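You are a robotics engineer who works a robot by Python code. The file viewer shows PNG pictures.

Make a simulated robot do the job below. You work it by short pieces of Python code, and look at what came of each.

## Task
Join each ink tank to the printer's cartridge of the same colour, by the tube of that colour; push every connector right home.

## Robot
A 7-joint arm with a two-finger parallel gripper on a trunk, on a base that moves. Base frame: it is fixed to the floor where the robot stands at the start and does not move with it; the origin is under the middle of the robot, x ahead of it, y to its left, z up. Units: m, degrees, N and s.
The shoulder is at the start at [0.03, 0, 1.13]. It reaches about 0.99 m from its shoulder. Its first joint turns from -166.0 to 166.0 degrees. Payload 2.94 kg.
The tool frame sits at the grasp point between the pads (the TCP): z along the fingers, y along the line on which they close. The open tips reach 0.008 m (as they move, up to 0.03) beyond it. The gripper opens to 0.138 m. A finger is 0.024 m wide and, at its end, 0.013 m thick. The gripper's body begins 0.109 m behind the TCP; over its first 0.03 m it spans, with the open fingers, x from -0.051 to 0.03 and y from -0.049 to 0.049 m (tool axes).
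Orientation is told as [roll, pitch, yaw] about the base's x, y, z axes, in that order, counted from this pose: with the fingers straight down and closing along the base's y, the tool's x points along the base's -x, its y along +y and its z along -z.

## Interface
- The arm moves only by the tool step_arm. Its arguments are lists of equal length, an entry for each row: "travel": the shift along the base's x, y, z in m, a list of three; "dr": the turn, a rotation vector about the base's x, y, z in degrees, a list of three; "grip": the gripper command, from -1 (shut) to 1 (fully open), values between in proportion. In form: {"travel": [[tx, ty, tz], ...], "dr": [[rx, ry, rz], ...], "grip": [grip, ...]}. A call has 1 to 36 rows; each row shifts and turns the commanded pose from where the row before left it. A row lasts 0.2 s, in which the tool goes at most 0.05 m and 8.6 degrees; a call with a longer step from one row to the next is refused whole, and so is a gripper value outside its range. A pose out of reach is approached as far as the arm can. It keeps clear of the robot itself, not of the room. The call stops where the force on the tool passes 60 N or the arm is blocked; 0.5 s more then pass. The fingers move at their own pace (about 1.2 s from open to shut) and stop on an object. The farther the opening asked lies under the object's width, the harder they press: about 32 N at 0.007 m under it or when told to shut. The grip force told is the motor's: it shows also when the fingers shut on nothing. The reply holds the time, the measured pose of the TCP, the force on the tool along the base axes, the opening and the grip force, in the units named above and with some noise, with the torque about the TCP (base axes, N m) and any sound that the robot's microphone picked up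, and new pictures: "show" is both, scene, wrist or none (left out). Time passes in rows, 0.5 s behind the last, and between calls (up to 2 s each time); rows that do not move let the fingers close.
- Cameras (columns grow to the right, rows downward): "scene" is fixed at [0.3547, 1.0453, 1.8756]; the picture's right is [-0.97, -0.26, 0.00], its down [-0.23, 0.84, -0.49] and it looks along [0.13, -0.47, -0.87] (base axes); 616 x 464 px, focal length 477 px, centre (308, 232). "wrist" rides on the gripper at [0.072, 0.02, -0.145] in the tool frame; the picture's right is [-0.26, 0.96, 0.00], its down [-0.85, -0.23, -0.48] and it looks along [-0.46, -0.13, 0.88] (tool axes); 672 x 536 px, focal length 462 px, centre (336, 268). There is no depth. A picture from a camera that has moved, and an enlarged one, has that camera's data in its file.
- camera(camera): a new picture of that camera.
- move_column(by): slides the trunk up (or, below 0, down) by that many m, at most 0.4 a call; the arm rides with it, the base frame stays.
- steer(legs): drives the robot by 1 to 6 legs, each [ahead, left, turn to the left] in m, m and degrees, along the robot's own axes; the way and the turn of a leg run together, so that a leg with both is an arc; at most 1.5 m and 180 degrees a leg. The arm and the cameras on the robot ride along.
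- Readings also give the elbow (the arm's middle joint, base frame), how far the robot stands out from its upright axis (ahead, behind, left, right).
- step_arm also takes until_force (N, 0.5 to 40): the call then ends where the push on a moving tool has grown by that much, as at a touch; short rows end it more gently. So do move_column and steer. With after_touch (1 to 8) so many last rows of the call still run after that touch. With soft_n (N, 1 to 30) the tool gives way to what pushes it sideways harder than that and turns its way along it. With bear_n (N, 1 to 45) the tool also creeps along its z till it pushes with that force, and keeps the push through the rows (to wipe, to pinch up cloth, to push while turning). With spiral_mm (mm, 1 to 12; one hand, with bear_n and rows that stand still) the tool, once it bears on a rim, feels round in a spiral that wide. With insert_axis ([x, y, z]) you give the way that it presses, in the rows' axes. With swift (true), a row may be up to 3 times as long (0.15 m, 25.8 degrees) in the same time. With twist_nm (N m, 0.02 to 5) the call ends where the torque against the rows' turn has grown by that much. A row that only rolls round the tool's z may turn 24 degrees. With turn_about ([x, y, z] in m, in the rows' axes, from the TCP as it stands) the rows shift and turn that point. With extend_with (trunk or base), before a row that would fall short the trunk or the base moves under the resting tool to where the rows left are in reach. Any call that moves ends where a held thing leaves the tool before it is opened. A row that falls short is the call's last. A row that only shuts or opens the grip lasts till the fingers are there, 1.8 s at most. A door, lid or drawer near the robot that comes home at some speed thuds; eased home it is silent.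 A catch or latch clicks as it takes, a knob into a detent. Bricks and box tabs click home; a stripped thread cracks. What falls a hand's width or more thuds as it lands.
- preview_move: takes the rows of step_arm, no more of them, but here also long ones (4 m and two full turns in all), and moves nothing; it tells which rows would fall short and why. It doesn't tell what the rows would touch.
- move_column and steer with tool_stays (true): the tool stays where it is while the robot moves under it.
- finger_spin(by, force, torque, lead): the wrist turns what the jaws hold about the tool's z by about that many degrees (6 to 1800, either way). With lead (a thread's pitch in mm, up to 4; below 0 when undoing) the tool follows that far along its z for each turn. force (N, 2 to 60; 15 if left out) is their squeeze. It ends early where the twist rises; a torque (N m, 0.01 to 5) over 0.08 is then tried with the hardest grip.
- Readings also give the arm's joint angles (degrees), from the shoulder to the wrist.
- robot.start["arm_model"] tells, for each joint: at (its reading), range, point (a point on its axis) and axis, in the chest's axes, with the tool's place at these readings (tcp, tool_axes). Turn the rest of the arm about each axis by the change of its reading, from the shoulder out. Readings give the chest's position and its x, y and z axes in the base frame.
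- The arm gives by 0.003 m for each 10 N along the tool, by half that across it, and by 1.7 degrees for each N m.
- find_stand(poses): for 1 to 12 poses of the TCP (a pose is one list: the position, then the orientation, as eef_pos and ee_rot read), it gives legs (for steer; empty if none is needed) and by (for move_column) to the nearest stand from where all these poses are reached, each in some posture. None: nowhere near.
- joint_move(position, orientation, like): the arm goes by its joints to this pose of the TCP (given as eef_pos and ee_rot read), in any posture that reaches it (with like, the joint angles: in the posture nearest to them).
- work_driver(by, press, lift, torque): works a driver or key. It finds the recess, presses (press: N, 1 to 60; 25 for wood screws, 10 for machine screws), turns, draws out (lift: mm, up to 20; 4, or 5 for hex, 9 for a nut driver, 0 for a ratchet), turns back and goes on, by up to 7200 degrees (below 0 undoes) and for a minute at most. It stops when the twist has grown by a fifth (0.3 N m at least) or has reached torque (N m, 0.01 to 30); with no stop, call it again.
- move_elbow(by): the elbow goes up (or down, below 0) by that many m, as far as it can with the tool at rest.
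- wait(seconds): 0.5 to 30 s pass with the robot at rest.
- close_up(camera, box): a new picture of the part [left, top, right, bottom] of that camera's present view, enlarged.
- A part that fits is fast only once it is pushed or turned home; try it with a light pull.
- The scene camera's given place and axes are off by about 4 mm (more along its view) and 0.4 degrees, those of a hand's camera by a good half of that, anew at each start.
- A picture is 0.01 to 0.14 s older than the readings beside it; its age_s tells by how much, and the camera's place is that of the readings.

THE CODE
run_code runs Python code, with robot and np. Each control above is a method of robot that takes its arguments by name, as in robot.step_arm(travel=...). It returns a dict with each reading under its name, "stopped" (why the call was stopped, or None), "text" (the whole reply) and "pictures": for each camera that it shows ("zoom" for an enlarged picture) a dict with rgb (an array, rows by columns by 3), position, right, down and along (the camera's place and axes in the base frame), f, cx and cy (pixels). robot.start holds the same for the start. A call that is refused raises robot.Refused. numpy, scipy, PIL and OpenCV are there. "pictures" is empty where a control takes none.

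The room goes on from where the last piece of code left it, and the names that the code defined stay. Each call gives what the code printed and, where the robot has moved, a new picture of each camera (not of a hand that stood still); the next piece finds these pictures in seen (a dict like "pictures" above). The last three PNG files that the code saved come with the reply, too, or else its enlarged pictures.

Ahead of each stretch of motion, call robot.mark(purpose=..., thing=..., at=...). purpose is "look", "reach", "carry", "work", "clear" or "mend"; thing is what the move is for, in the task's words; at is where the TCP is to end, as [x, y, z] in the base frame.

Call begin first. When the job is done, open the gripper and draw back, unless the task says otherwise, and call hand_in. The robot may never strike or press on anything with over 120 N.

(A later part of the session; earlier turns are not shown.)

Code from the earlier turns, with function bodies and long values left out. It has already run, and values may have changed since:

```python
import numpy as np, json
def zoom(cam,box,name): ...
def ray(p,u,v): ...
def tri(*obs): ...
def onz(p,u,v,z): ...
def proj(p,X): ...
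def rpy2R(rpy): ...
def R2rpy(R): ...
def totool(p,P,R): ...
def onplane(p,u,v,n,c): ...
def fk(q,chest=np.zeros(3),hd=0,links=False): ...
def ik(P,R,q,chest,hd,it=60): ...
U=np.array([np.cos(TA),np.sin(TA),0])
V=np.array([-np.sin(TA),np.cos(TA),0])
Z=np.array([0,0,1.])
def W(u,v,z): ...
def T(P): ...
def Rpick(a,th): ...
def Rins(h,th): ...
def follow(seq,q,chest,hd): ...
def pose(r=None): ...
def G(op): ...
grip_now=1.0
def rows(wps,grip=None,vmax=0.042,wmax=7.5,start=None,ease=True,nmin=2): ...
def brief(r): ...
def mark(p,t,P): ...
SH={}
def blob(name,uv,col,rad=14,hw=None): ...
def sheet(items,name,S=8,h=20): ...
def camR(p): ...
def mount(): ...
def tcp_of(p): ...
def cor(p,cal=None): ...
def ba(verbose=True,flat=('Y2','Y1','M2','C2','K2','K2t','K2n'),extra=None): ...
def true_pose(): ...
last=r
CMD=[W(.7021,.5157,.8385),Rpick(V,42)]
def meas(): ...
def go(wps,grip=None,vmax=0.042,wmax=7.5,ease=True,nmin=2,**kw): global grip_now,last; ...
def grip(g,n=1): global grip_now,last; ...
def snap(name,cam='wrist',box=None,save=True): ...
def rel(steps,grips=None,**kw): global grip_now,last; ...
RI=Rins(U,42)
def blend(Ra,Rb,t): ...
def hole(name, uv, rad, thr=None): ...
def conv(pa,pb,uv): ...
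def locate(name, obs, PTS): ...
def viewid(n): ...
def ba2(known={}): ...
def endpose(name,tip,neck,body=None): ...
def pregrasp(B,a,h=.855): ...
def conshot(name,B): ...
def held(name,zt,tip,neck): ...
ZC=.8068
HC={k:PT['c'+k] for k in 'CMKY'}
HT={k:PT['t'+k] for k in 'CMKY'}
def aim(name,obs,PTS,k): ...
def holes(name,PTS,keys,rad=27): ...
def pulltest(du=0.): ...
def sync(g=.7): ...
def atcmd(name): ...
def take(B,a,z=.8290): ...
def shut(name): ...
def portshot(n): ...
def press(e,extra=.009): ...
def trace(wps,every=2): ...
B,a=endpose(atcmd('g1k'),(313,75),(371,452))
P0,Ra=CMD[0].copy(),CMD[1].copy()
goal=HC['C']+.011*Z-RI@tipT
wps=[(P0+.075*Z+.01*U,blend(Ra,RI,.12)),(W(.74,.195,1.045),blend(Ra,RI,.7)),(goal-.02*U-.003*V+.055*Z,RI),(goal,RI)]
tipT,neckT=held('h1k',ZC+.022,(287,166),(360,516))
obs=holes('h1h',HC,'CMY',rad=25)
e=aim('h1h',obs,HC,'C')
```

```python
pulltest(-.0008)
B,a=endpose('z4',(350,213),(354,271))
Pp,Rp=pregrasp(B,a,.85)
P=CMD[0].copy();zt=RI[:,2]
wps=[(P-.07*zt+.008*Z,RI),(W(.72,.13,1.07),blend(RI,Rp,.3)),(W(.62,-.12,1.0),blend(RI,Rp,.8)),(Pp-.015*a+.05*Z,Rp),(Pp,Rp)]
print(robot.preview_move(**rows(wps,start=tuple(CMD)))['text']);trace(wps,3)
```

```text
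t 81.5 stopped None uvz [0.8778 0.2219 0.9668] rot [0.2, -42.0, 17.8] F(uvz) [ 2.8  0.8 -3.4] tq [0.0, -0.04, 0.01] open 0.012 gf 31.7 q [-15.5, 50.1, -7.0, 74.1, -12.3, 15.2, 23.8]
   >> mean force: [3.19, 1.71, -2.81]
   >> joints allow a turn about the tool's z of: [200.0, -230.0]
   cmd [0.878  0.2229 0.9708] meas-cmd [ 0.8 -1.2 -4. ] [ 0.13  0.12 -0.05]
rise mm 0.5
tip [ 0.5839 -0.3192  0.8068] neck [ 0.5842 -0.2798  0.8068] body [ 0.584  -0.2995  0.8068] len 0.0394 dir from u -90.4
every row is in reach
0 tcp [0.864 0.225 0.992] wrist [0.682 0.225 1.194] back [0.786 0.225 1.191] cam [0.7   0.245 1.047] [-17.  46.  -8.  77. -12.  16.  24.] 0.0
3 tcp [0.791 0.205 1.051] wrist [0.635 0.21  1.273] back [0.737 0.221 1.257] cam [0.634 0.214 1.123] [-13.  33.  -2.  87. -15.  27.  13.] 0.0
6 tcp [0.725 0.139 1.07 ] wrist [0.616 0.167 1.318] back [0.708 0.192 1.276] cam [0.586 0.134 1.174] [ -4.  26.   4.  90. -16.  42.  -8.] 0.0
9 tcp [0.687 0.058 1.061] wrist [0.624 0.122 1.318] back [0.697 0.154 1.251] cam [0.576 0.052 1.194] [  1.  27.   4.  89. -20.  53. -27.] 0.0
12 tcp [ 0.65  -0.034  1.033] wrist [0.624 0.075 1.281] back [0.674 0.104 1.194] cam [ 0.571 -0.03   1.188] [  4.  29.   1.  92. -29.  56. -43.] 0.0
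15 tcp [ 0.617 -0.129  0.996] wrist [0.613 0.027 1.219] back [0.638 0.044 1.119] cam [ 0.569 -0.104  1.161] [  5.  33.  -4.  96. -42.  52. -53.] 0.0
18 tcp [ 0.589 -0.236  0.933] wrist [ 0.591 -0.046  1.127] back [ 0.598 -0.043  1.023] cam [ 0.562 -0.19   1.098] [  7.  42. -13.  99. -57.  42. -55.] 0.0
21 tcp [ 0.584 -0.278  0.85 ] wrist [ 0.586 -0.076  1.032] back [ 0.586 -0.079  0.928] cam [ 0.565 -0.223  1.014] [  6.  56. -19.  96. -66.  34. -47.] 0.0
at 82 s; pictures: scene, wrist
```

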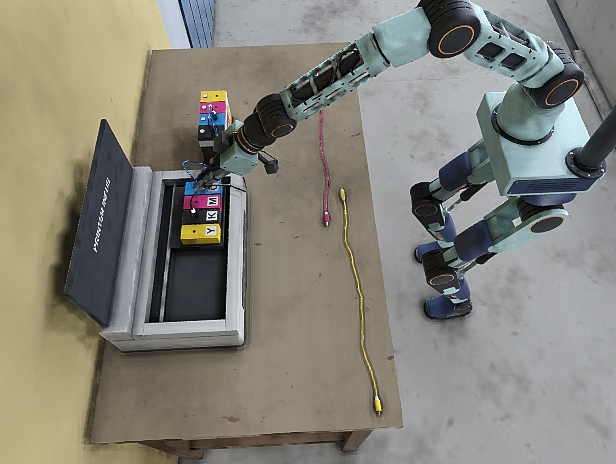

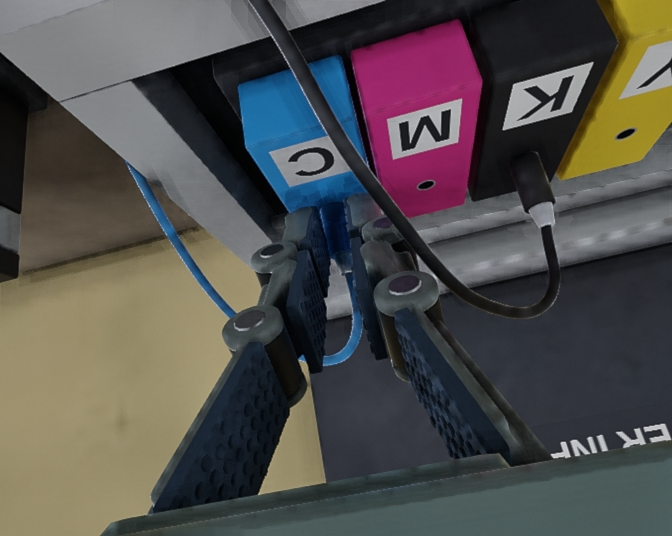

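```python
mark('clear','cyan tube',P-.07*zt)
grip(G(.0235))
mark('reach','magenta tube',np.r_[Pp[:2],.829])
go(wps)
conshot('i1',B);snap('i1s','scene',box=[160,90,300,250]);
```

```text
t 83.3 stopped None uvz [0.8777 0.2218 0.9666] rot [0.2, -42.1, 17.9] F(uvz) [-1.4  0.6  0.7] tq [0.0, 0.0, -0.01] open 0.0237 gf 0.0 q [-15.6, 50.2, -7.1, 74.0, -12.3, 15.1, 23.9]
   >> mean force: [-0.08, -0.04, 0.1]
   >> joints allow a turn about the tool's z of: [200.0, -230.0]
t 88.2 stopped None uvz [ 0.5829 -0.279   0.8492] rot [-0.1, 48.2, 107.4] F(uvz) [0.2 0.  1.2] tq [0.0, -0.02, 0.04] open 0.0237 gf 0.1 q [7.5, 55.2, -16.9, 96.3, -67.8, 35.0, -45.9]
   >> joints allow a turn about the tool's z of: [320.0, -130.0]
   cmd [ 0.5842 -0.2777  0.85  ] meas-cmd [ 0.1 -0.9 -0.8] [-0.1  -0.19 -0.01]
at 88 s; pictures: scene, wrist, i1k.png, i1s.png
```

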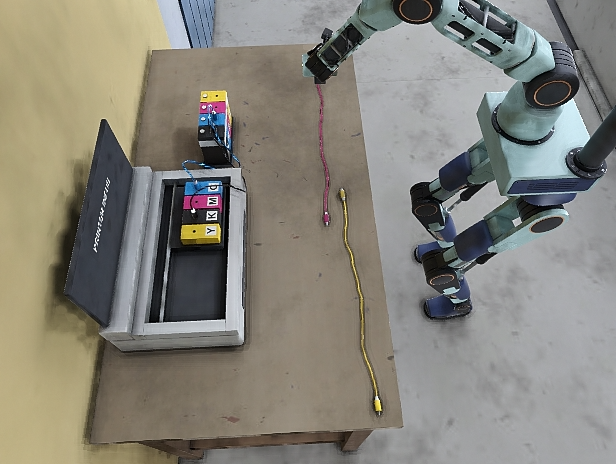

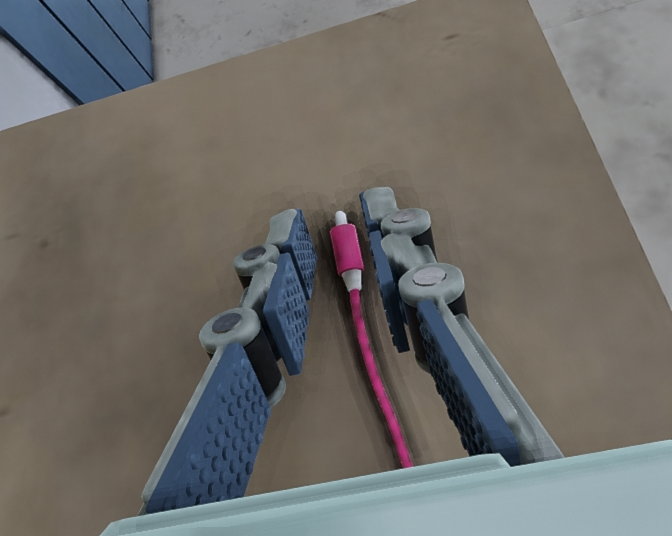

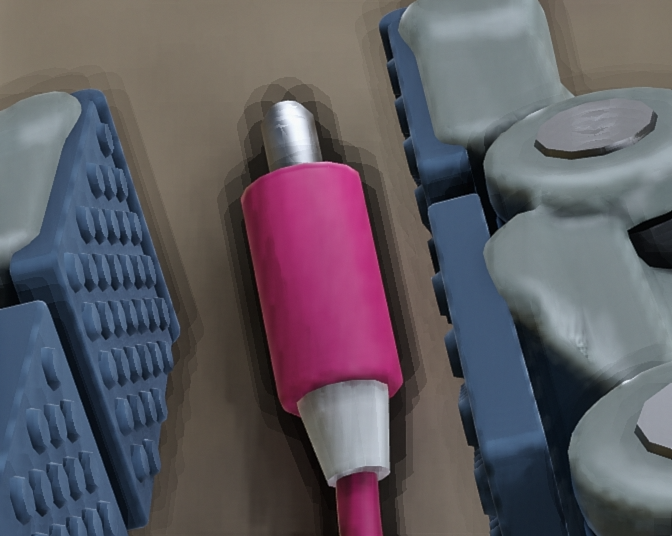

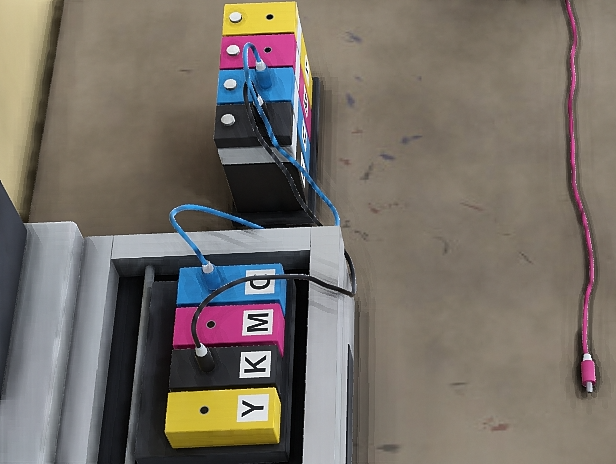

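```python
sync()
B,a=endpose(atcmd('i1k'),(286,103),(358,477))
take(B,a);shut('i2k')
```

```text
tip [ 0.5842 -0.3184  0.8068] neck [ 0.5847 -0.2789  0.8068] body [ 0.5844 -0.2986  0.8068] len 0.0396 dir from u -90.8
shift [  0.4472   1.457  -16.4521]
t 89.2 stopped None uvz [ 0.5836 -0.2778  0.8331] rot [-0.1, 48.2, 107.4] F(uvz) [ 0.2  0.  -0.3] tq [-0.03, 0.02, 0.01] open 0.0209 gf 0.0 q [7.1, 57.5, -17.3, 95.5, -68.5, 34.2, -43.9]
   >> joints allow a turn about the tool's z of: [310.0, -130.0]
   cmd [ 0.5847 -0.2768  0.833 ] meas-cmd [ 0.7 -0.5 -0. ] [-0.15 -0.16  0.33]
t 90.9 stopped stopped in row 6: the force on the tool changed by as much as was asked; the commanded pose now lies on the row's line, as far along as the tool got uvz [ 0.584  -0.2772  0.8281] rot [-0.2, 48.1, 107.1] F(uvz) [0.8 0.1 0.6] tq [-0.03, 0.03, 0.01] open 0.0209 gf 0.0 q [7.2, 58.2, -17.1, 94.8, -67.9, 34.6, -43.9]
   >> joints allow a turn about the tool's z of: [310.0, -130.0]
   >> stopped in row 6: the force on the tool changed by as much as was asked; the commanded pose now lies on the row's line, as far along as the tool got
   cmd [ 0.5851 -0.2772  0.8286] meas-cmd [0. 0. 0.] [0. 0. 0.]
t 91.6 stopped None uvz [ 0.5839 -0.2773  0.828 ] rot [-0.2, 48.1, 107.1] F(uvz) [-0.7  0.2  0.4] tq [-0.02, 0.0, 0.0] open 0.012 gf 31.4 q [7.2, 58.2, -17.1, 94.8, -67.9, 34.6, -43.9]
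   >> mean force: [0.09, 0.14, 0.07]
   >> joints allow a turn about the tool's z of: [310.0, -130.0]
at 92 s; pictures: scene, wrist, i2k.png
```

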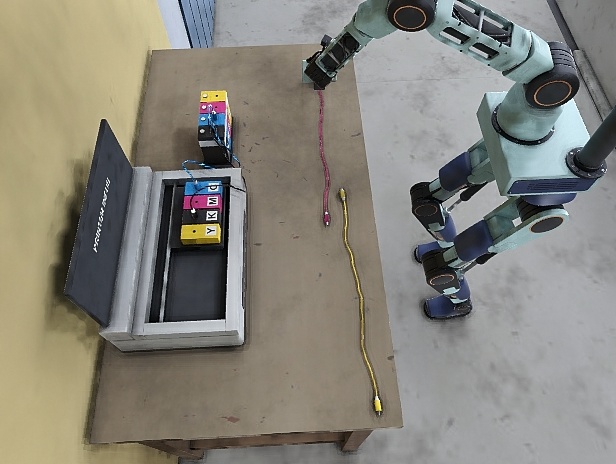

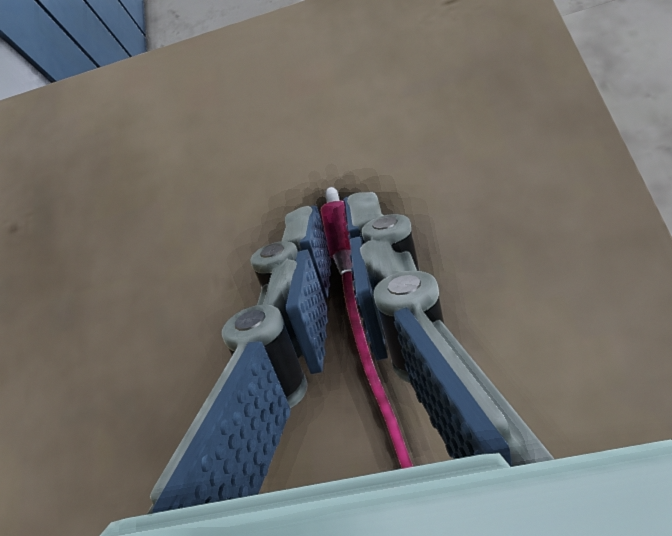

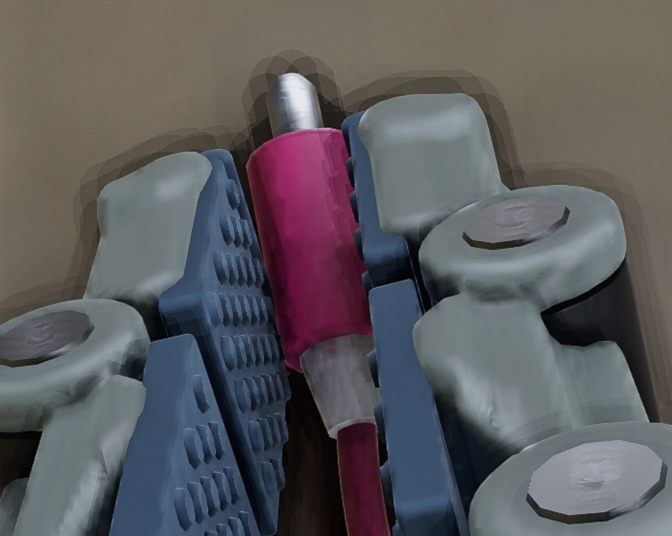

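```python
tipT,neckT=held('i2k',ZC+.022,(290,75),(357,427))
P0,Ra=CMD[0].copy(),CMD[1].copy()
goal=HT['M']+.011*Z-RI@tipT
wps=[(P0+.07*Z+.01*U-.015*a,blend(Ra,RI,.08)),(W(.70,-.13,.985),blend(Ra,RI,.6)),(goal-.04*U-.006*V+.025*Z,RI),(goal,RI)]
print(robot.preview_move(**rows(wps,start=tuple(CMD)))['text'])
mark('carry','magenta tube',HT['M']-.009*Z-RI@tipT)
go(wps)
portshot('j1')
```

```text
tipT [0.0114 0.0004 0.0456] neckT [-0.015   0.0002  0.0162] 0.03947132718634949
every row is in reach
t 95.9 stopped None uvz [ 0.85   -0.0497  0.976 ] rot [0.0, -42.0, 17.9] F(uvz) [0.3 0.1 0.1] tq [0.01, 0.0, -0.02] open 0.012 gf 31.5 q [23.8, 46.8, 14.0, 80.0, 6.8, 13.6, -23.8]
   >> joints allow a turn about the tool's z of: [240.0, -200.0]
   cmd [ 0.8493 -0.0499  0.9758] meas-cmd [ 0.3 -0.3  0.2] [-0.04  0.05 -0.09]
at 96 s; pictures: scene, wrist, j1k.png, j1s.png
```

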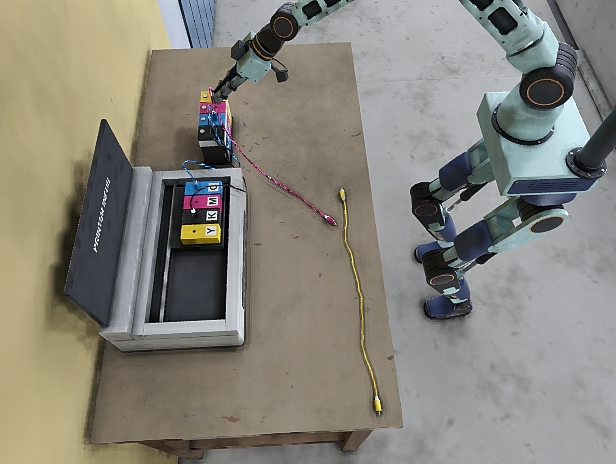

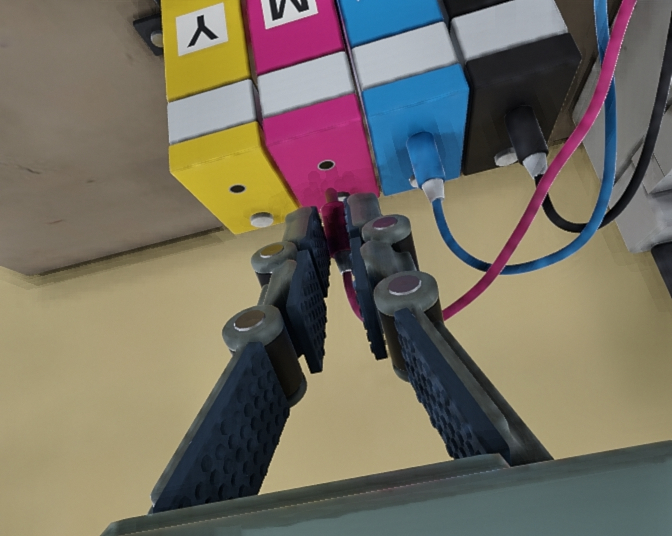

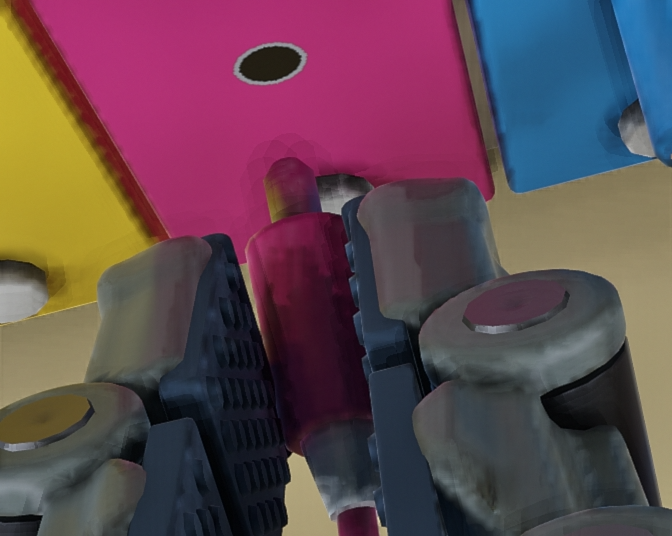

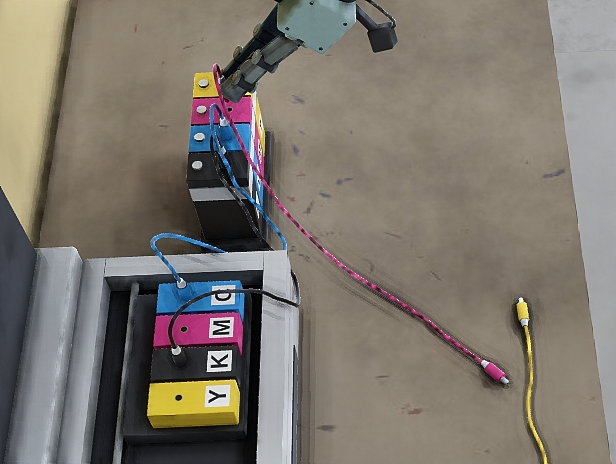

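```python
tipT,neckT=held('j1k',ZC+.022,(288,159),(357,511))
snap('j1h',box=[200,125,360,250],save=False)
obs=holes('j1h',HT,'YM',rad=48);e=aim('j1h',obs,HT,'M')
assert np.linalg.norm(e[:2])<.003
mark('work','magenta tube',HT['M']-.009*Z-RI@tipT)
press(e)
snap('j2k',box=[282,140,392,228]);
```

```text
tipT [0.0114 0.0002 0.0456] neckT [-0.015   0.0002  0.0162] 0.03952560759408675
Y [166.9 277.4] [157.7 274.1] [34.9 67.4]
M [540.4 177.6] [530.4 174.5] [37.5 68.1]
shift [0.056  0.9674 0.6525] res [-0.   0.1  0.  -0.1]
hole-tip mm [  0.0992   0.0806 -11.7684] tcp [ 0.8493 -0.0497  0.9766] cmd [ 0.8493 -0.0499  0.9758] axis [-0.002  -0.0001 -1.    ]
t 99.2 stopped None uvz [ 0.8491 -0.0493  0.954 ] rot [-0.1, -42.7, 18.0] F(uvz) [-4.9  0.7 10.4] tq [0.06, -0.08, 0.01] open 0.012 gf 32.1 q [24.6, 49.2, 15.1, 80.6, 6.6, 10.4, -24.8]
   >> joints allow a turn about the tool's z of: [240.0, -210.0]
   >> heard: snap
   cmd [ 0.8494 -0.0499  0.946 ] meas-cmd [0.1 0.1 7.6] [ 0.14 -0.65 -0.06]
at 99 s; pictures: scene, wrist, j2k.png
```

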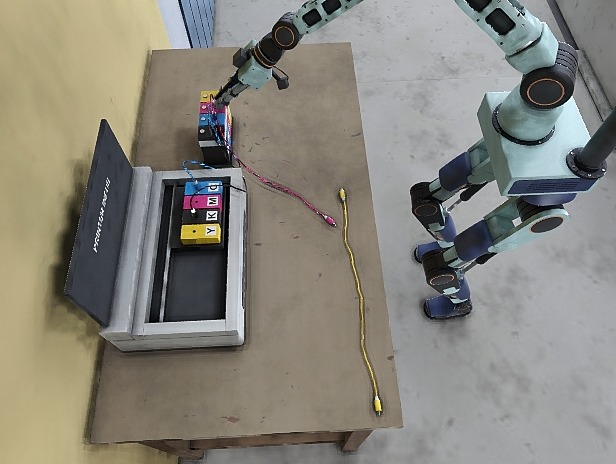

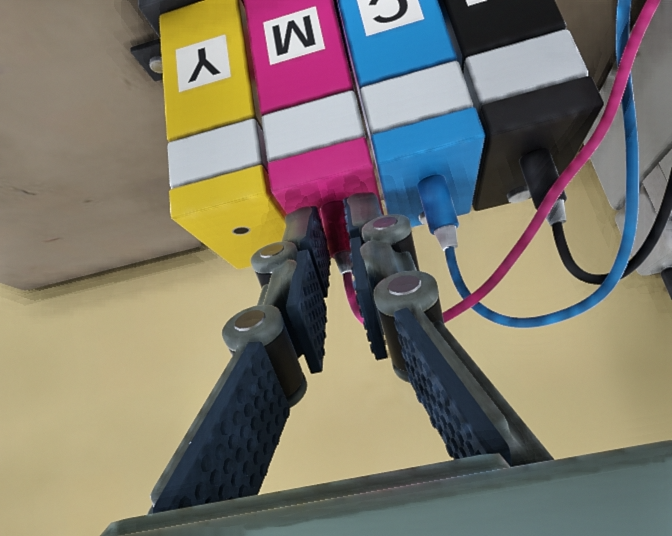

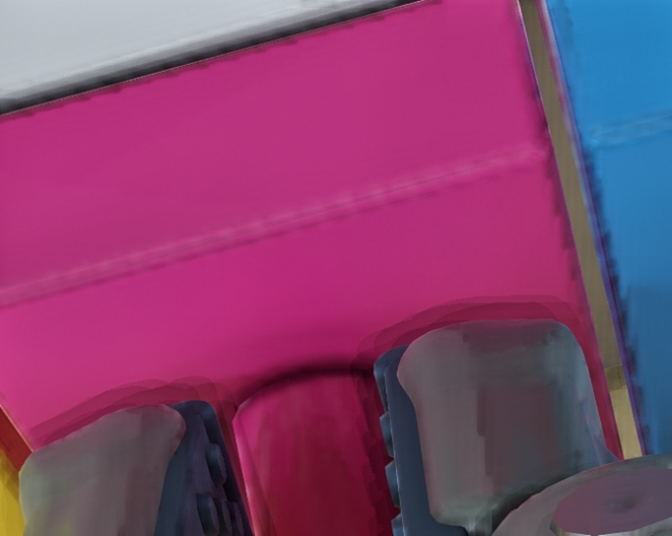

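```python
pulltest(-.001)
snap('k0k','scene',box=[300,190,360,250]);
```

```text
t 101.0 stopped None uvz [ 0.8489 -0.0493  0.9544] rot [0.0, -41.9, 18.0] F(uvz) [ 3.2 -0.7 -2.9] tq [0.01, -0.07, 0.02] open 0.012 gf 31.7 q [24.1, 48.7, 14.5, 80.5, 6.6, 11.5, -24.3]
   >> mean force: [3.62, 0.46, -3.21]
   >> joints allow a turn about the tool's z of: [240.0, -200.0]
   cmd [ 0.8484 -0.0499  0.9582] meas-cmd [ 1.  -0.1 -4. ] [-0.08  0.14 -0.02]
rise mm 0.5
at 101 s; pictures: scene, wrist, k0k.png
```

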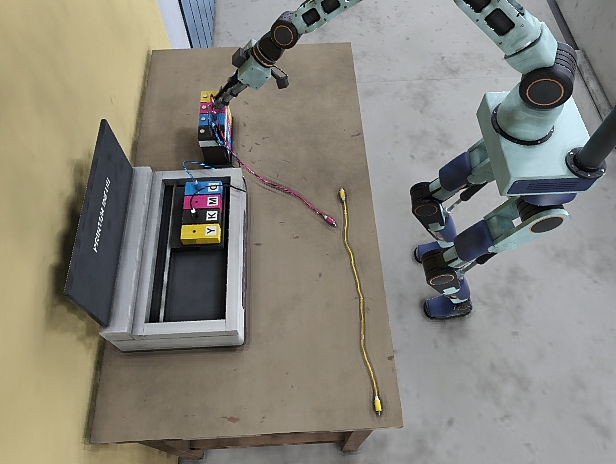

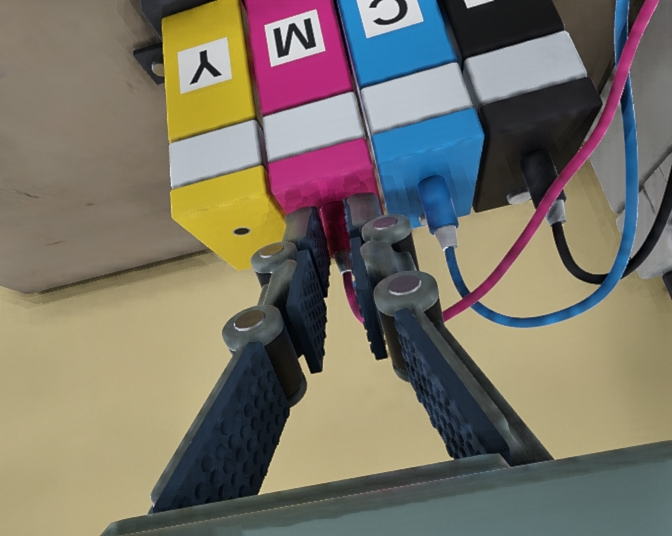

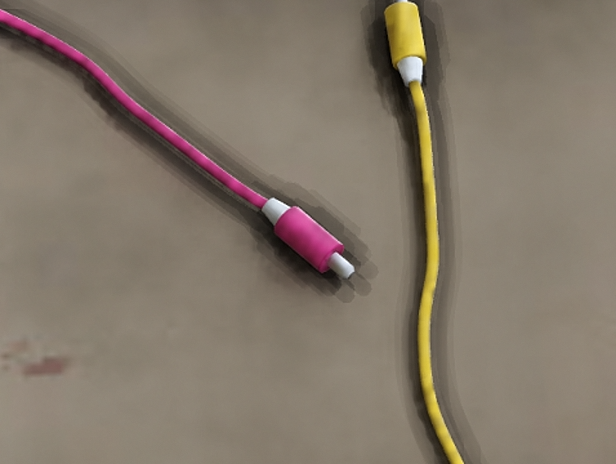

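```python
B,a=endpose('k0k',(352,273),(267,207))
Pp,Rp=pregrasp(B,a,.85)
P=CMD[0].copy();zt=RI[:,2]
wps=[(P-.06*zt+.003*Z,RI),(W(.68,.09,1.0),blend(RI,Rp,.5)),(Pp+.05*Z,Rp),(Pp,Rp)]
print(robot.preview_move(**rows(wps+[(Pp-.022*Z,Rp)],start=tuple(CMD)))['text']);trace(wps,4)
mark('clear','magenta tube',P-.06*zt)
grip(G(.0235))
mark('reach','magenta tube',np.r_[Pp[:2],.829])
go(wps)
conshot('k1',B)
```

```text
tip [0.5665 0.2681 0.8068] neck [0.5933 0.2407 0.8068] body [0.5799 0.2544 0.8068] len 0.0384 dir from u 134.5
every row is in reach
0 tcp [ 0.833 -0.052  0.981] wrist [ 0.651 -0.052  1.183] back [ 0.755 -0.052  1.18 ] cam [ 0.67  -0.032  1.036] [ 26.  44.  16.  84.   7.  12. -25.] 0.0
4 tcp [0.743 0.002 1.004] wrist [ 0.638 -0.01   1.255] back [ 0.733 -0.021  1.217] cam [0.611 0.032 1.113] [15. 34.  4. 87.  8. 37. -6.] 0.0
8 tcp [0.674 0.099 0.999] wrist [0.68  0.047 1.266] back [0.747 0.031 1.188] cam [0.608 0.122 1.158] [ 7. 39.  2. 78. 10. 67. 14.] 0.0
12 tcp [0.61 0.21 0.95] wrist [0.713 0.1   1.176] back [0.737 0.093 1.075] cam [0.621 0.206 1.123] [ 4. 50.  7. 73. 20. 82. 32.] 0.0
16 tcp [0.595 0.239 0.85 ] wrist [0.737 0.095 1.032] back [0.735 0.097 0.928] cam [0.648 0.214 1.014] [ 6. 68. 11. 63. 23. 86. 37.] 0.0
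t 102.0 stopped None uvz [ 0.8478 -0.0494  0.9541] rot [0.0, -41.9, 18.0] F(uvz) [ 0.2 -0.2  0. ] tq [-0.01, 0.0, 0.04] open 0.0236 gf 0.1 q [24.2, 48.6, 14.5, 80.6, 6.6, 11.4, -24.4]
   >> mean force: [0.24, -0.09, -0.27]
   >> joints allow a turn about the tool's z of: [240.0, -210.0]
t 105.9 stopped None uvz [0.5959 0.2396 0.8474] rot [-0.4, 47.9, -27.8] F(uvz) [ 0.5  0.3 -0.1] tq [0.05, 0.0, 0.01] open 0.0236 gf 0.1 q [3.9, 68.9, 6.8, 61.4, 25.8, 86.8, 35.9]
   >> joints allow a turn about the tool's z of: [150.0, -250.0]
   cmd [0.5952 0.2388 0.85  ] meas-cmd [ 0.6  0.7 -1.9] [-0.22  0.04  0.1 ]
at 106 s; pictures: scene, wrist, k1k.png
```

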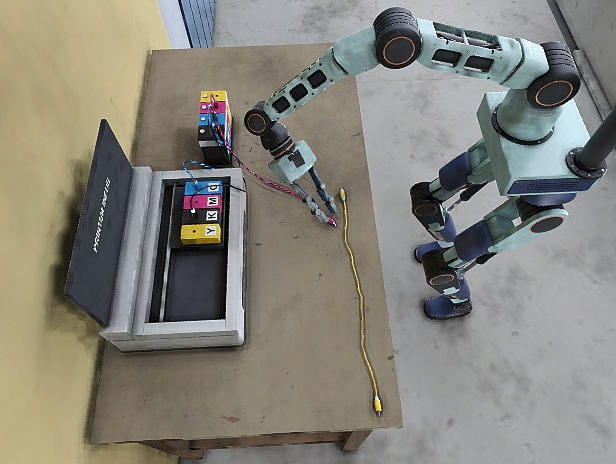

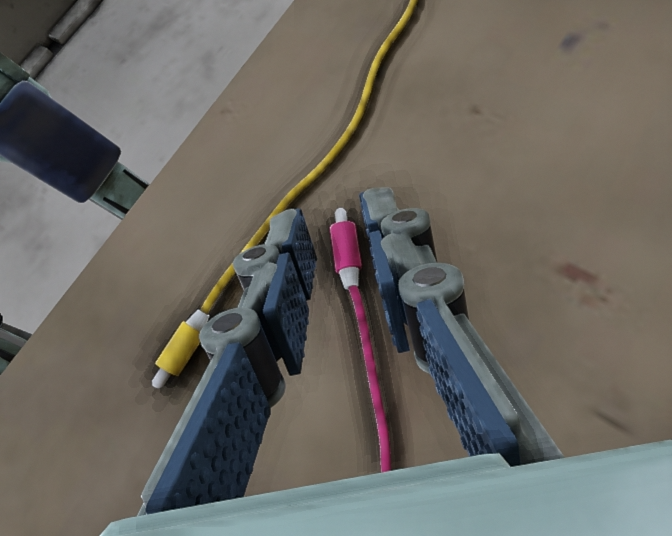

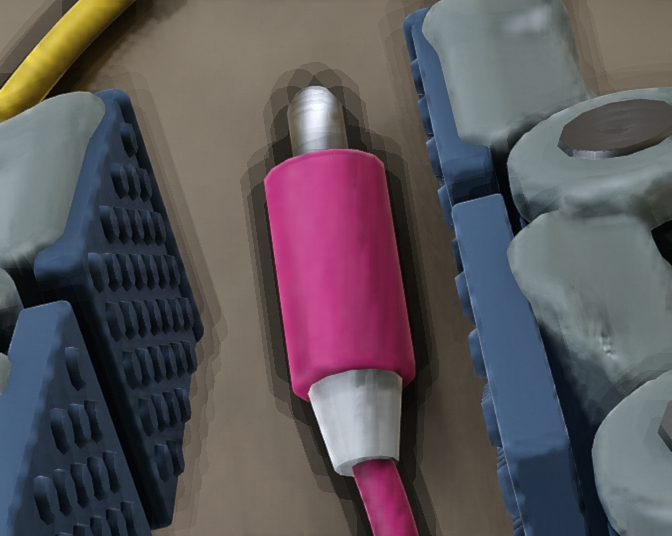

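```python
sync()
B,a=endpose(atcmd('k1k'),(314,89),(367,466))
take(B,a);shut('k2k')
snap('k2s','scene',box=[170,150,270,250])
ws=[(535,190),(541,230),(530,258),(500,261),(465,245),(425,208),(385,155),(345,95),(312,35),(297,0)]
ss=np.array([(180,272),(172,245),(178,218),(198,195),(230,175),(270,165),(310,165),(350,170),(390,186),(430,203)],float)
ssd=np.vstack([np.linspace(ss[i],ss[i+1],20) for i in range(len(ss)-1)])
pw,ps=cor(SH['h1']),cor(SH['g2s'])
for uv in ws:
    c=[tri((pw,*uv),(ps,*s)) for s in ssd];i=np.argmin([x[1][0] for x in c]);print(uv,T(c[i][0]),round(c[i][1][0],4))
```

```text
tip [0.5672 0.2689 0.8068] neck [0.5934 0.2394 0.8068] body [0.5803 0.2542 0.8068] len 0.0394 dir from u 131.6
shift [ -0.7676  -1.4489 -15.6918]
t 106.8 stopped None uvz [0.5921 0.2376 0.8331] rot [-0.6, 47.9, -30.9] F(uvz) [ 0.3 -0.3  0.1] tq [0.0, -0.01, 0.01] open 0.0208 gf 0.1 q [4.8, 69.0, 6.7, 64.2, 27.3, 83.4, 36.0]
   >> joints allow a turn about the tool's z of: [150.0, -250.0]
   cmd [0.5948 0.2379 0.833 ] meas-cmd [-2.6 -0.3  0.4] [-0.4   0.19 -0.09]
t 108.5 stopped stopped in row 6: the force on the tool changed by as much as was asked; the commanded pose now lies on the row's line, as far along as the tool got uvz [0.5935 0.2378 0.828 ] rot [-0.5, 47.9, -30.9] F(uvz) [-0.2  0.2  0.5] tq [0.01, 0.01, 0.02] open 0.0208 gf 0.1 q [4.8, 69.7, 6.7, 63.7, 27.2, 83.2, 35.8]
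   >> joints allow a turn about the tool's z of: [150.0, -250.0]
   >> stopped in row 6: the force on the tool changed by as much as was asked; the commanded pose now lies on the row's line, as far along as the tool got
   cmd [0.5937 0.2379 0.8283] meas-cmd [0. 0. 0.] [0. 0. 0.]
t 109.3 stopped None uvz [0.5934 0.2379 0.8279] rot [-0.5, 47.9, -30.9] F(uvz) [-0.7  0.  -0.5] tq [-0.01, 0.02, -0.02] open 0.0119 gf 31.7 q [4.8, 69.7, 6.7, 63.7, 27.2, 83.2, 35.8]
   >> mean force: [0.07, -0.2, 0.58]
   >> joints allow a turn about the tool's z of: [150.0, -250.0]
(535, 190) [0.8183 0.2705 1.0063] 0.0
(541, 230) [0.8283 0.2721 1.0117] 0.0
(530, 258) [0.8946 0.2871 0.9978] 0.0
(500, 261) [0.8787 0.273  1.0012] 0.0
(465, 245) [0.8735 0.263  0.9946] 0.0002
(425, 208) [0.895  0.2558 0.9681] 0.0
(385, 155) [0.8443 0.2434 0.9723] 0.0001
(345, 95) [0.831  0.2362 0.9587] 0.0001
(312, 35) [0.8193 0.2317 0.9465] 0.0001
(297, 0) [0.8139 0.2301 0.9393] 0.0001
at 109 s; pictures: scene, wrist, k2k.png, k2s.png
```

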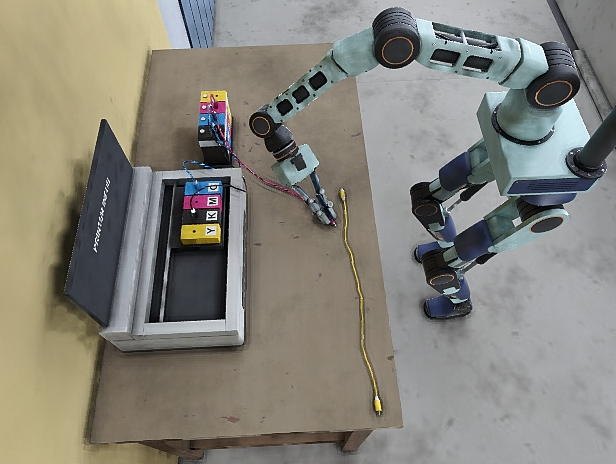

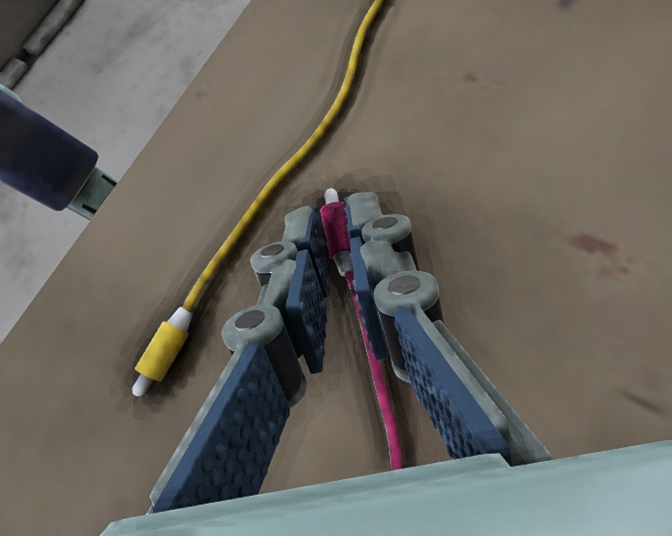

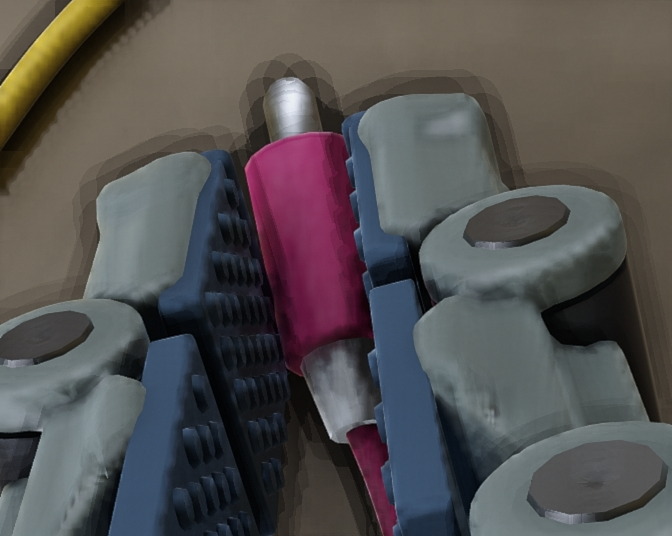

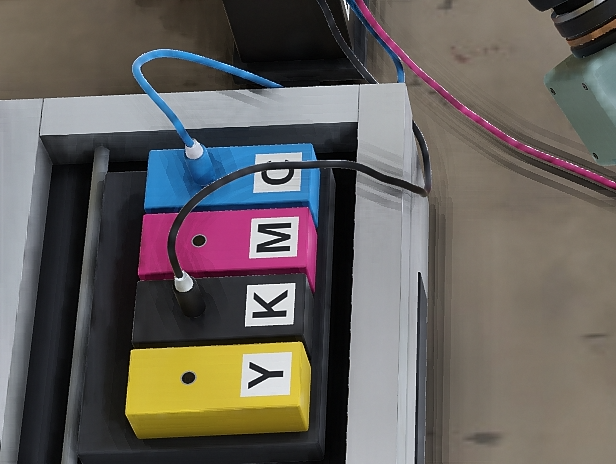

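```python
tipT,neckT=held('k2k',ZC+.022,(287,80),(362,433))
sync(.5);P0,Ra=CMD[0].copy(),CMD[1].copy()
goal=HC['M']+.011*Z-RI@tipT
wps=[(P0+.075*Z+.012*U,blend(Ra,RI,.12)),(W(.73,.25,1.05),blend(Ra,RI,.7)),(goal-.03*U+.085*Z,RI),(goal+.011*U+.068*Z,RI),(goal+.010*U+.025*Z,RI),(goal,RI)]
print(robot.preview_move(**rows(wps,start=tuple(CMD)))['text']);trace(wps,1)
```

```text
tipT [0.0111 0.     0.0452] neckT [-0.0155  0.0006  0.0157] 0.039706389212635515
every row is in reach
0 tcp [0.597 0.238 0.853] wrist [0.725 0.094 1.045] back [0.728 0.094 0.941] cam [0.64  0.215 1.019] [ 5. 65.  7. 67. 26. 82. 35.] 0.0
1 tcp [0.604 0.238 0.893] wrist [0.719 0.107 1.102] back [0.731 0.104 0.999] cam [0.632 0.224 1.063] [ 4. 58.  8. 71. 23. 79. 35.] 0.0
2 tcp [0.612 0.238 0.921] wrist [0.711 0.122 1.146] back [0.734 0.115 1.045] cam [0.624 0.233 1.094] [ 2. 53.  8. 73. 21. 77. 34.] 0.0
3 tcp [0.623 0.239 0.945] wrist [0.702 0.138 1.185] back [0.736 0.127 1.088] cam [0.616 0.242 1.119] [ 1. 48.  8. 75. 18. 74. 33.] 0.0
4 tcp [0.635 0.24  0.968] wrist [0.693 0.155 1.22 ] back [0.738 0.141 1.127] cam [0.61 0.25 1.14] [-1. 44.  7. 76. 15. 71. 33.] 0.0
5 tcp [0.65  0.241 0.989] wrist [0.684 0.17  1.249] back [0.739 0.155 1.162] cam [0.606 0.258 1.156] [-3. 41.  7. 77. 12. 68. 32.] 0.0
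6 tcp [0.666 0.243 1.007] wrist [0.675 0.186 1.273] back [0.74  0.169 1.193] cam [0.604 0.265 1.168] [-4. 38.  6. 77.  9. 65. 31.] 0.0
7 tcp [0.683 0.245 1.023] wrist [0.667 0.2   1.291] back [0.74  0.183 1.219] cam [0.603 0.271 1.175] [-6. 36.  6. 77.  6. 61. 31.] 0.0
8 tcp [0.702 0.247 1.036] wrist [0.659 0.213 1.303] back [0.741 0.197 1.24 ] cam [0.605 0.276 1.177] [-8. 35.  5. 78.  3. 57. 30.] 0.0
9 tcp [0.721 0.249 1.046] wrist [0.652 0.225 1.308] back [0.741 0.21  1.256] cam [0.609 0.279 1.175] [-10.  34.   4.  79.  -1.  52.  29.] 0.0
10 tcp [0.743 0.251 1.054] wrist [0.648 0.236 1.309] back [0.741 0.223 1.266] cam [0.616 0.282 1.169] [-12.  34.   2.  79.  -4.  47.  29.] 0.0
11 tcp [0.768 0.254 1.062] wrist [0.648 0.245 1.305] back [0.746 0.235 1.273] cam [0.629 0.284 1.161] [-14.  34.   1.  79.  -8.  41.  29.] 0.0
12 tcp [0.798 0.258 1.068] wrist [0.652 0.254 1.298] back [0.754 0.247 1.277] cam [0.648 0.284 1.151] [-16.  36.  -1.  78. -12.  36.  29.] 0.0
13 tcp [0.829 0.26  1.072] wrist [0.66  0.259 1.285] back [0.764 0.257 1.275] cam [0.67  0.283 1.137] [-18.  38.  -3.  76. -15.  30.  29.] 0.0
14 tcp [0.867 0.261 1.069] wrist [0.685 0.261 1.271] back [0.789 0.261 1.268] cam [0.703 0.281 1.124] [-18.  43.  -4.  70. -17.  28.  28.] 0.0
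15 tcp [0.89  0.261 1.046] wrist [0.708 0.261 1.248] back [0.812 0.261 1.245] cam [0.726 0.281 1.101] [-17.  48.  -3.  64. -16.  28.  27.] 0.0
16 tcp [0.887 0.261 1.004] wrist [0.705 0.261 1.206] back [0.809 0.261 1.203] cam [0.724 0.281 1.058] [-18.  50.  -5.  67. -17.  23.  29.] 0.0
17 tcp [0.879 0.261 0.987] wrist [0.697 0.261 1.189] back [0.801 0.261 1.186] cam [0.715 0.281 1.042] [-19.  50.  -7.  70. -17.  20.  31.] 0.0
at 109 s; pictures: scene, wrist
```

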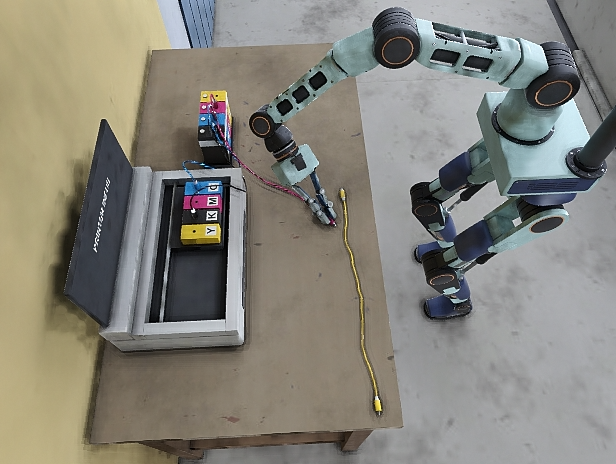

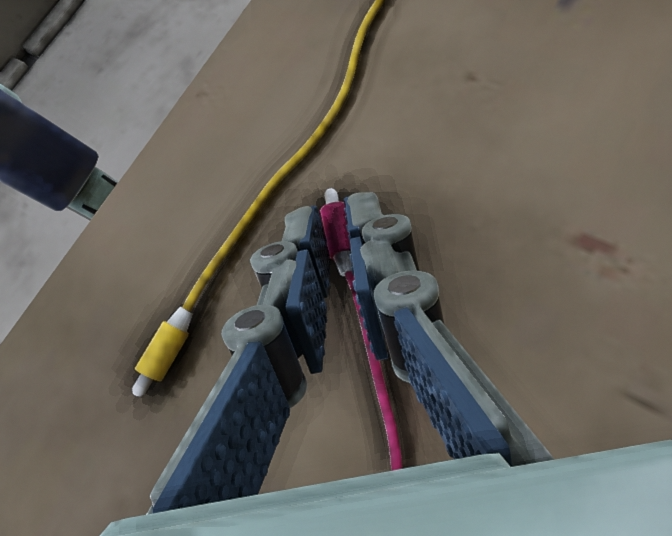

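```python
def go2(w1,w2,v2=.016,grip=None,**kw):
    global last,grip_now
    r1=rows(w1,grip,start=tuple(CMD));r2=rows(w2,grip,vmax=v2,start=w1[-1],ease=False)
    rw={k:r1[k]+r2[k] for k in r1};last=robot.step_arm(**rw,**kw);grip_now=rw['grip'][-1];brief(last)
    M=meas();CMD[0],CMD[1]=(M if last['stopped'] else (np.array(w2[-1][0]),w2[-1][1]))
    print('   meas-cmd',(T(M[0]-CMD[0])*1e3).round(1))
mark('carry','magenta tube',HC['M']-.009*Z-RI@tipT)
go2(wps[:4],wps[4:])
portshot('l1')
```

```text
t 113.9 stopped None uvz [0.8781 0.261  0.988 ] rot [-0.1, -42.1, 18.0] F(uvz) [-1.5 -0.7  0.8] tq [0.05, 0.0, -0.03] open 0.0119 gf 32.5 q [-20.3, 50.2, -9.1, 70.7, -13.9, 19.3, 28.7]
   >> joints allow a turn about the tool's z of: [190.0, -230.0]
   meas-cmd [-0.3 -0.8  0.4]
at 114 s; pictures: scene, wrist, l1k.png, l1s.png
```

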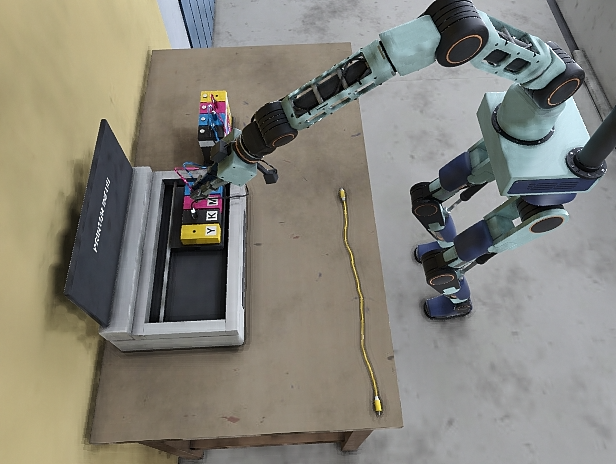

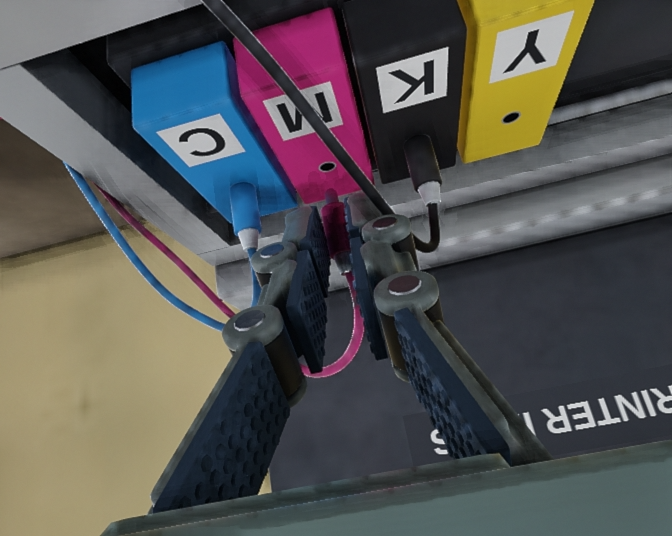

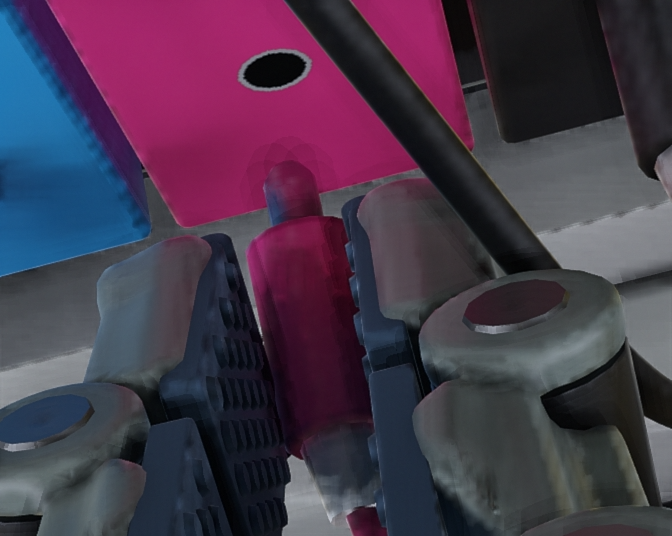

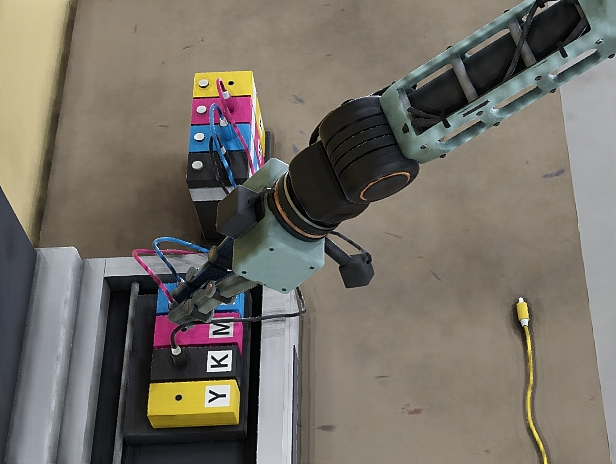

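```python
tipT,neckT=held('l1k',ZC+.022,(288,164),(362,517))
snap('l1h',box=[305,90,535,200],save=False)
obs=holes('l1h',HC,'MY',rad=33);e=aim('l1h',obs,HC,'M')
assert np.linalg.norm(e[:2])<.003
mark('work','magenta tube',HC['M']-.009*Z-RI@tipT)
press(e)
snap('l2k',box=[282,140,392,228]);
```

```text
tipT [0.0111 0.0001 0.0452] neckT [-0.0155  0.0006  0.0157] 0.039671096250652876
M [ 71.2 330.9] [ 65.4 331.6] [25.9 47.7]
Y [608.1 188.3] [602.2 188.1] [26.2 55.5]
shift [0.3285 0.8621 0.0134] res [-0.2 -0.9  0.2  0.9]
hole-tip mm [ -0.5977   0.5878 -11.0242] tcp [0.8795 0.2607 0.9871] cmd [0.879  0.2613 0.9872] axis [ 0.0029 -0.0127 -0.9999]
t 116.9 stopped None uvz [0.8784 0.2598 0.967 ] rot [0.1, -42.9, 17.8] F(uvz) [-2.8  0.1 10.5] tq [0.08, -0.16, 0.01] open 0.0119 gf 31.5 q [-21.3, 52.0, -10.6, 71.7, -14.0, 16.0, 30.0]
   >> joints allow a turn about the tool's z of: [200.0, -240.0]
   >> heard: snap
   cmd [0.8784 0.2619 0.9581] meas-cmd [ 0.6 -1.3  8.9] [ 0.32 -0.84 -0.16]
at 117 s; pictures: scene, wrist, l2k.png
```

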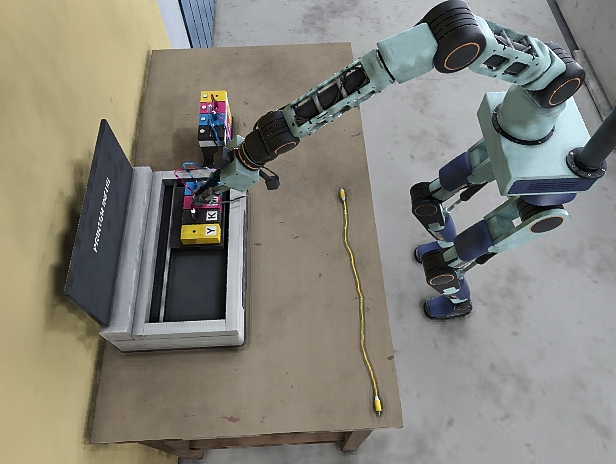

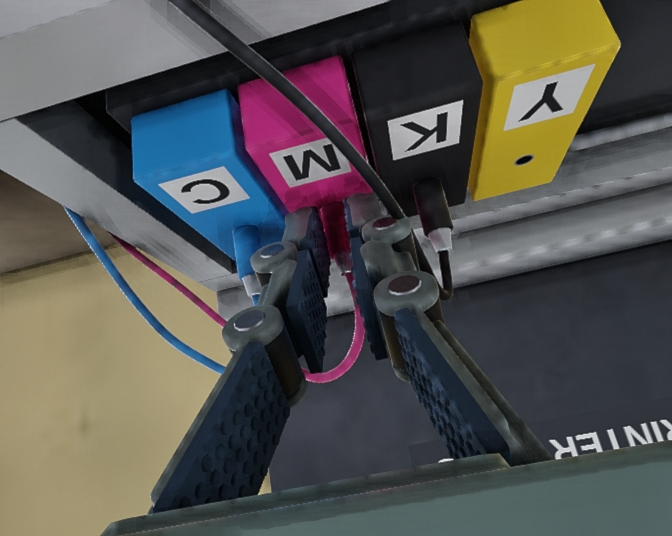

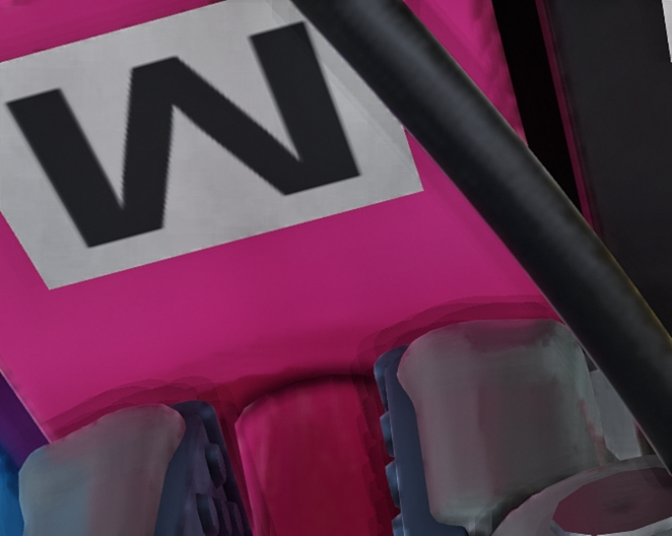

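```python
pulltest(-.0005)
snap('m0k','scene',box=[345,375,405,435])
B,a=endpose('z5',(499,427),(487,353))
Pp,Rp=pregrasp(B,a,.85)
P=CMD[0].copy();zt=RI[:,2]
wps=[(P-.07*zt+.01*Z,RI),(W(.73,.33,1.07),blend(RI,Rp,.3)),(W(.58,.56,1.0),blend(RI,Rp,.8)),(Pp-.015*a+.05*Z,Rp),(Pp,Rp)]
print(robot.preview_move(**rows(wps+[(Pp-.022*Z,Rp)],start=tuple(CMD)))['text']);trace(wps,3)
```

```text
t 118.7 stopped None uvz [0.8787 0.2598 0.9674] rot [-0.1, -41.9, 17.7] F(uvz) [ 2.1  0.2 -5.7] tq [0.02, 0.04, 0.03] open 0.0119 gf 32.3 q [-20.7, 51.7, -9.7, 71.1, -13.8, 17.7, 29.3]
   >> mean force: [2.61, 1.54, -5.4]
   >> joints allow a turn about the tool's z of: [190.0, -230.0]
   cmd [0.8779 0.2619 0.9716] meas-cmd [ 0.9 -1.5 -5.1] [-0.17  0.1  -0.32]
rise mm -0.6
tip [0.5092 0.738  0.8068] neck [0.5112 0.6988 0.8068] body [0.5102 0.7184 0.8068] len 0.0392 dir from u 92.9
every row is in reach
0 tcp [0.864 0.26  0.994] wrist [0.682 0.26  1.196] back [0.785 0.26  1.193] cam [0.7   0.28  1.049] [-21.  47. -10.  75. -14.  18.  29.] 0.0
3 tcp [0.794 0.28  1.054] wrist [0.64  0.274 1.277] back [0.742 0.263 1.26 ] cam [0.643 0.311 1.132] [-23.  36.  -8.  81.  -9.  30.  34.] 0.0
6 tcp [0.732 0.328 1.07 ] wrist [0.629 0.299 1.32 ] back [0.72  0.272 1.276] cam [0.611 0.368 1.188] [-24.  33.  -5.  78.   2.  46.  45.] 0.0
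9 tcp [0.672 0.4   1.058] wrist [0.618 0.331 1.316] back [0.688 0.3   1.246] cam [0.591 0.433 1.208] [-26.  33.  -3.  78.  13.  52.  59.] 0.0
12 tcp [0.617 0.495 1.027] wrist [0.601 0.378 1.272] back [0.646 0.352 1.182] cam [0.578 0.505 1.196] [-28.  37.   1.  80.  26.  50.  72.] 0.0
15 tcp [0.562 0.59  0.985] wrist [0.567 0.426 1.202] back [0.588 0.412 1.101] cam [0.559 0.569 1.157] [-30.  42.   8.  85.  41.  40.  78.] 0.0
18 tcp [0.513 0.678 0.906] wrist [0.523 0.479 1.09 ] back [0.524 0.481 0.986] cam [0.534 0.627 1.07 ] [-28.  54.  21.  86.  59.  25.  71.] 0.0
20 tcp [0.511 0.697 0.85 ] wrist [0.522 0.495 1.032] back [0.521 0.498 0.928] cam [0.534 0.643 1.014] [-28.  63.  24.  81.  61.  21.  66.] 0.0
at 119 s; pictures: scene, wrist, m0k.png
```

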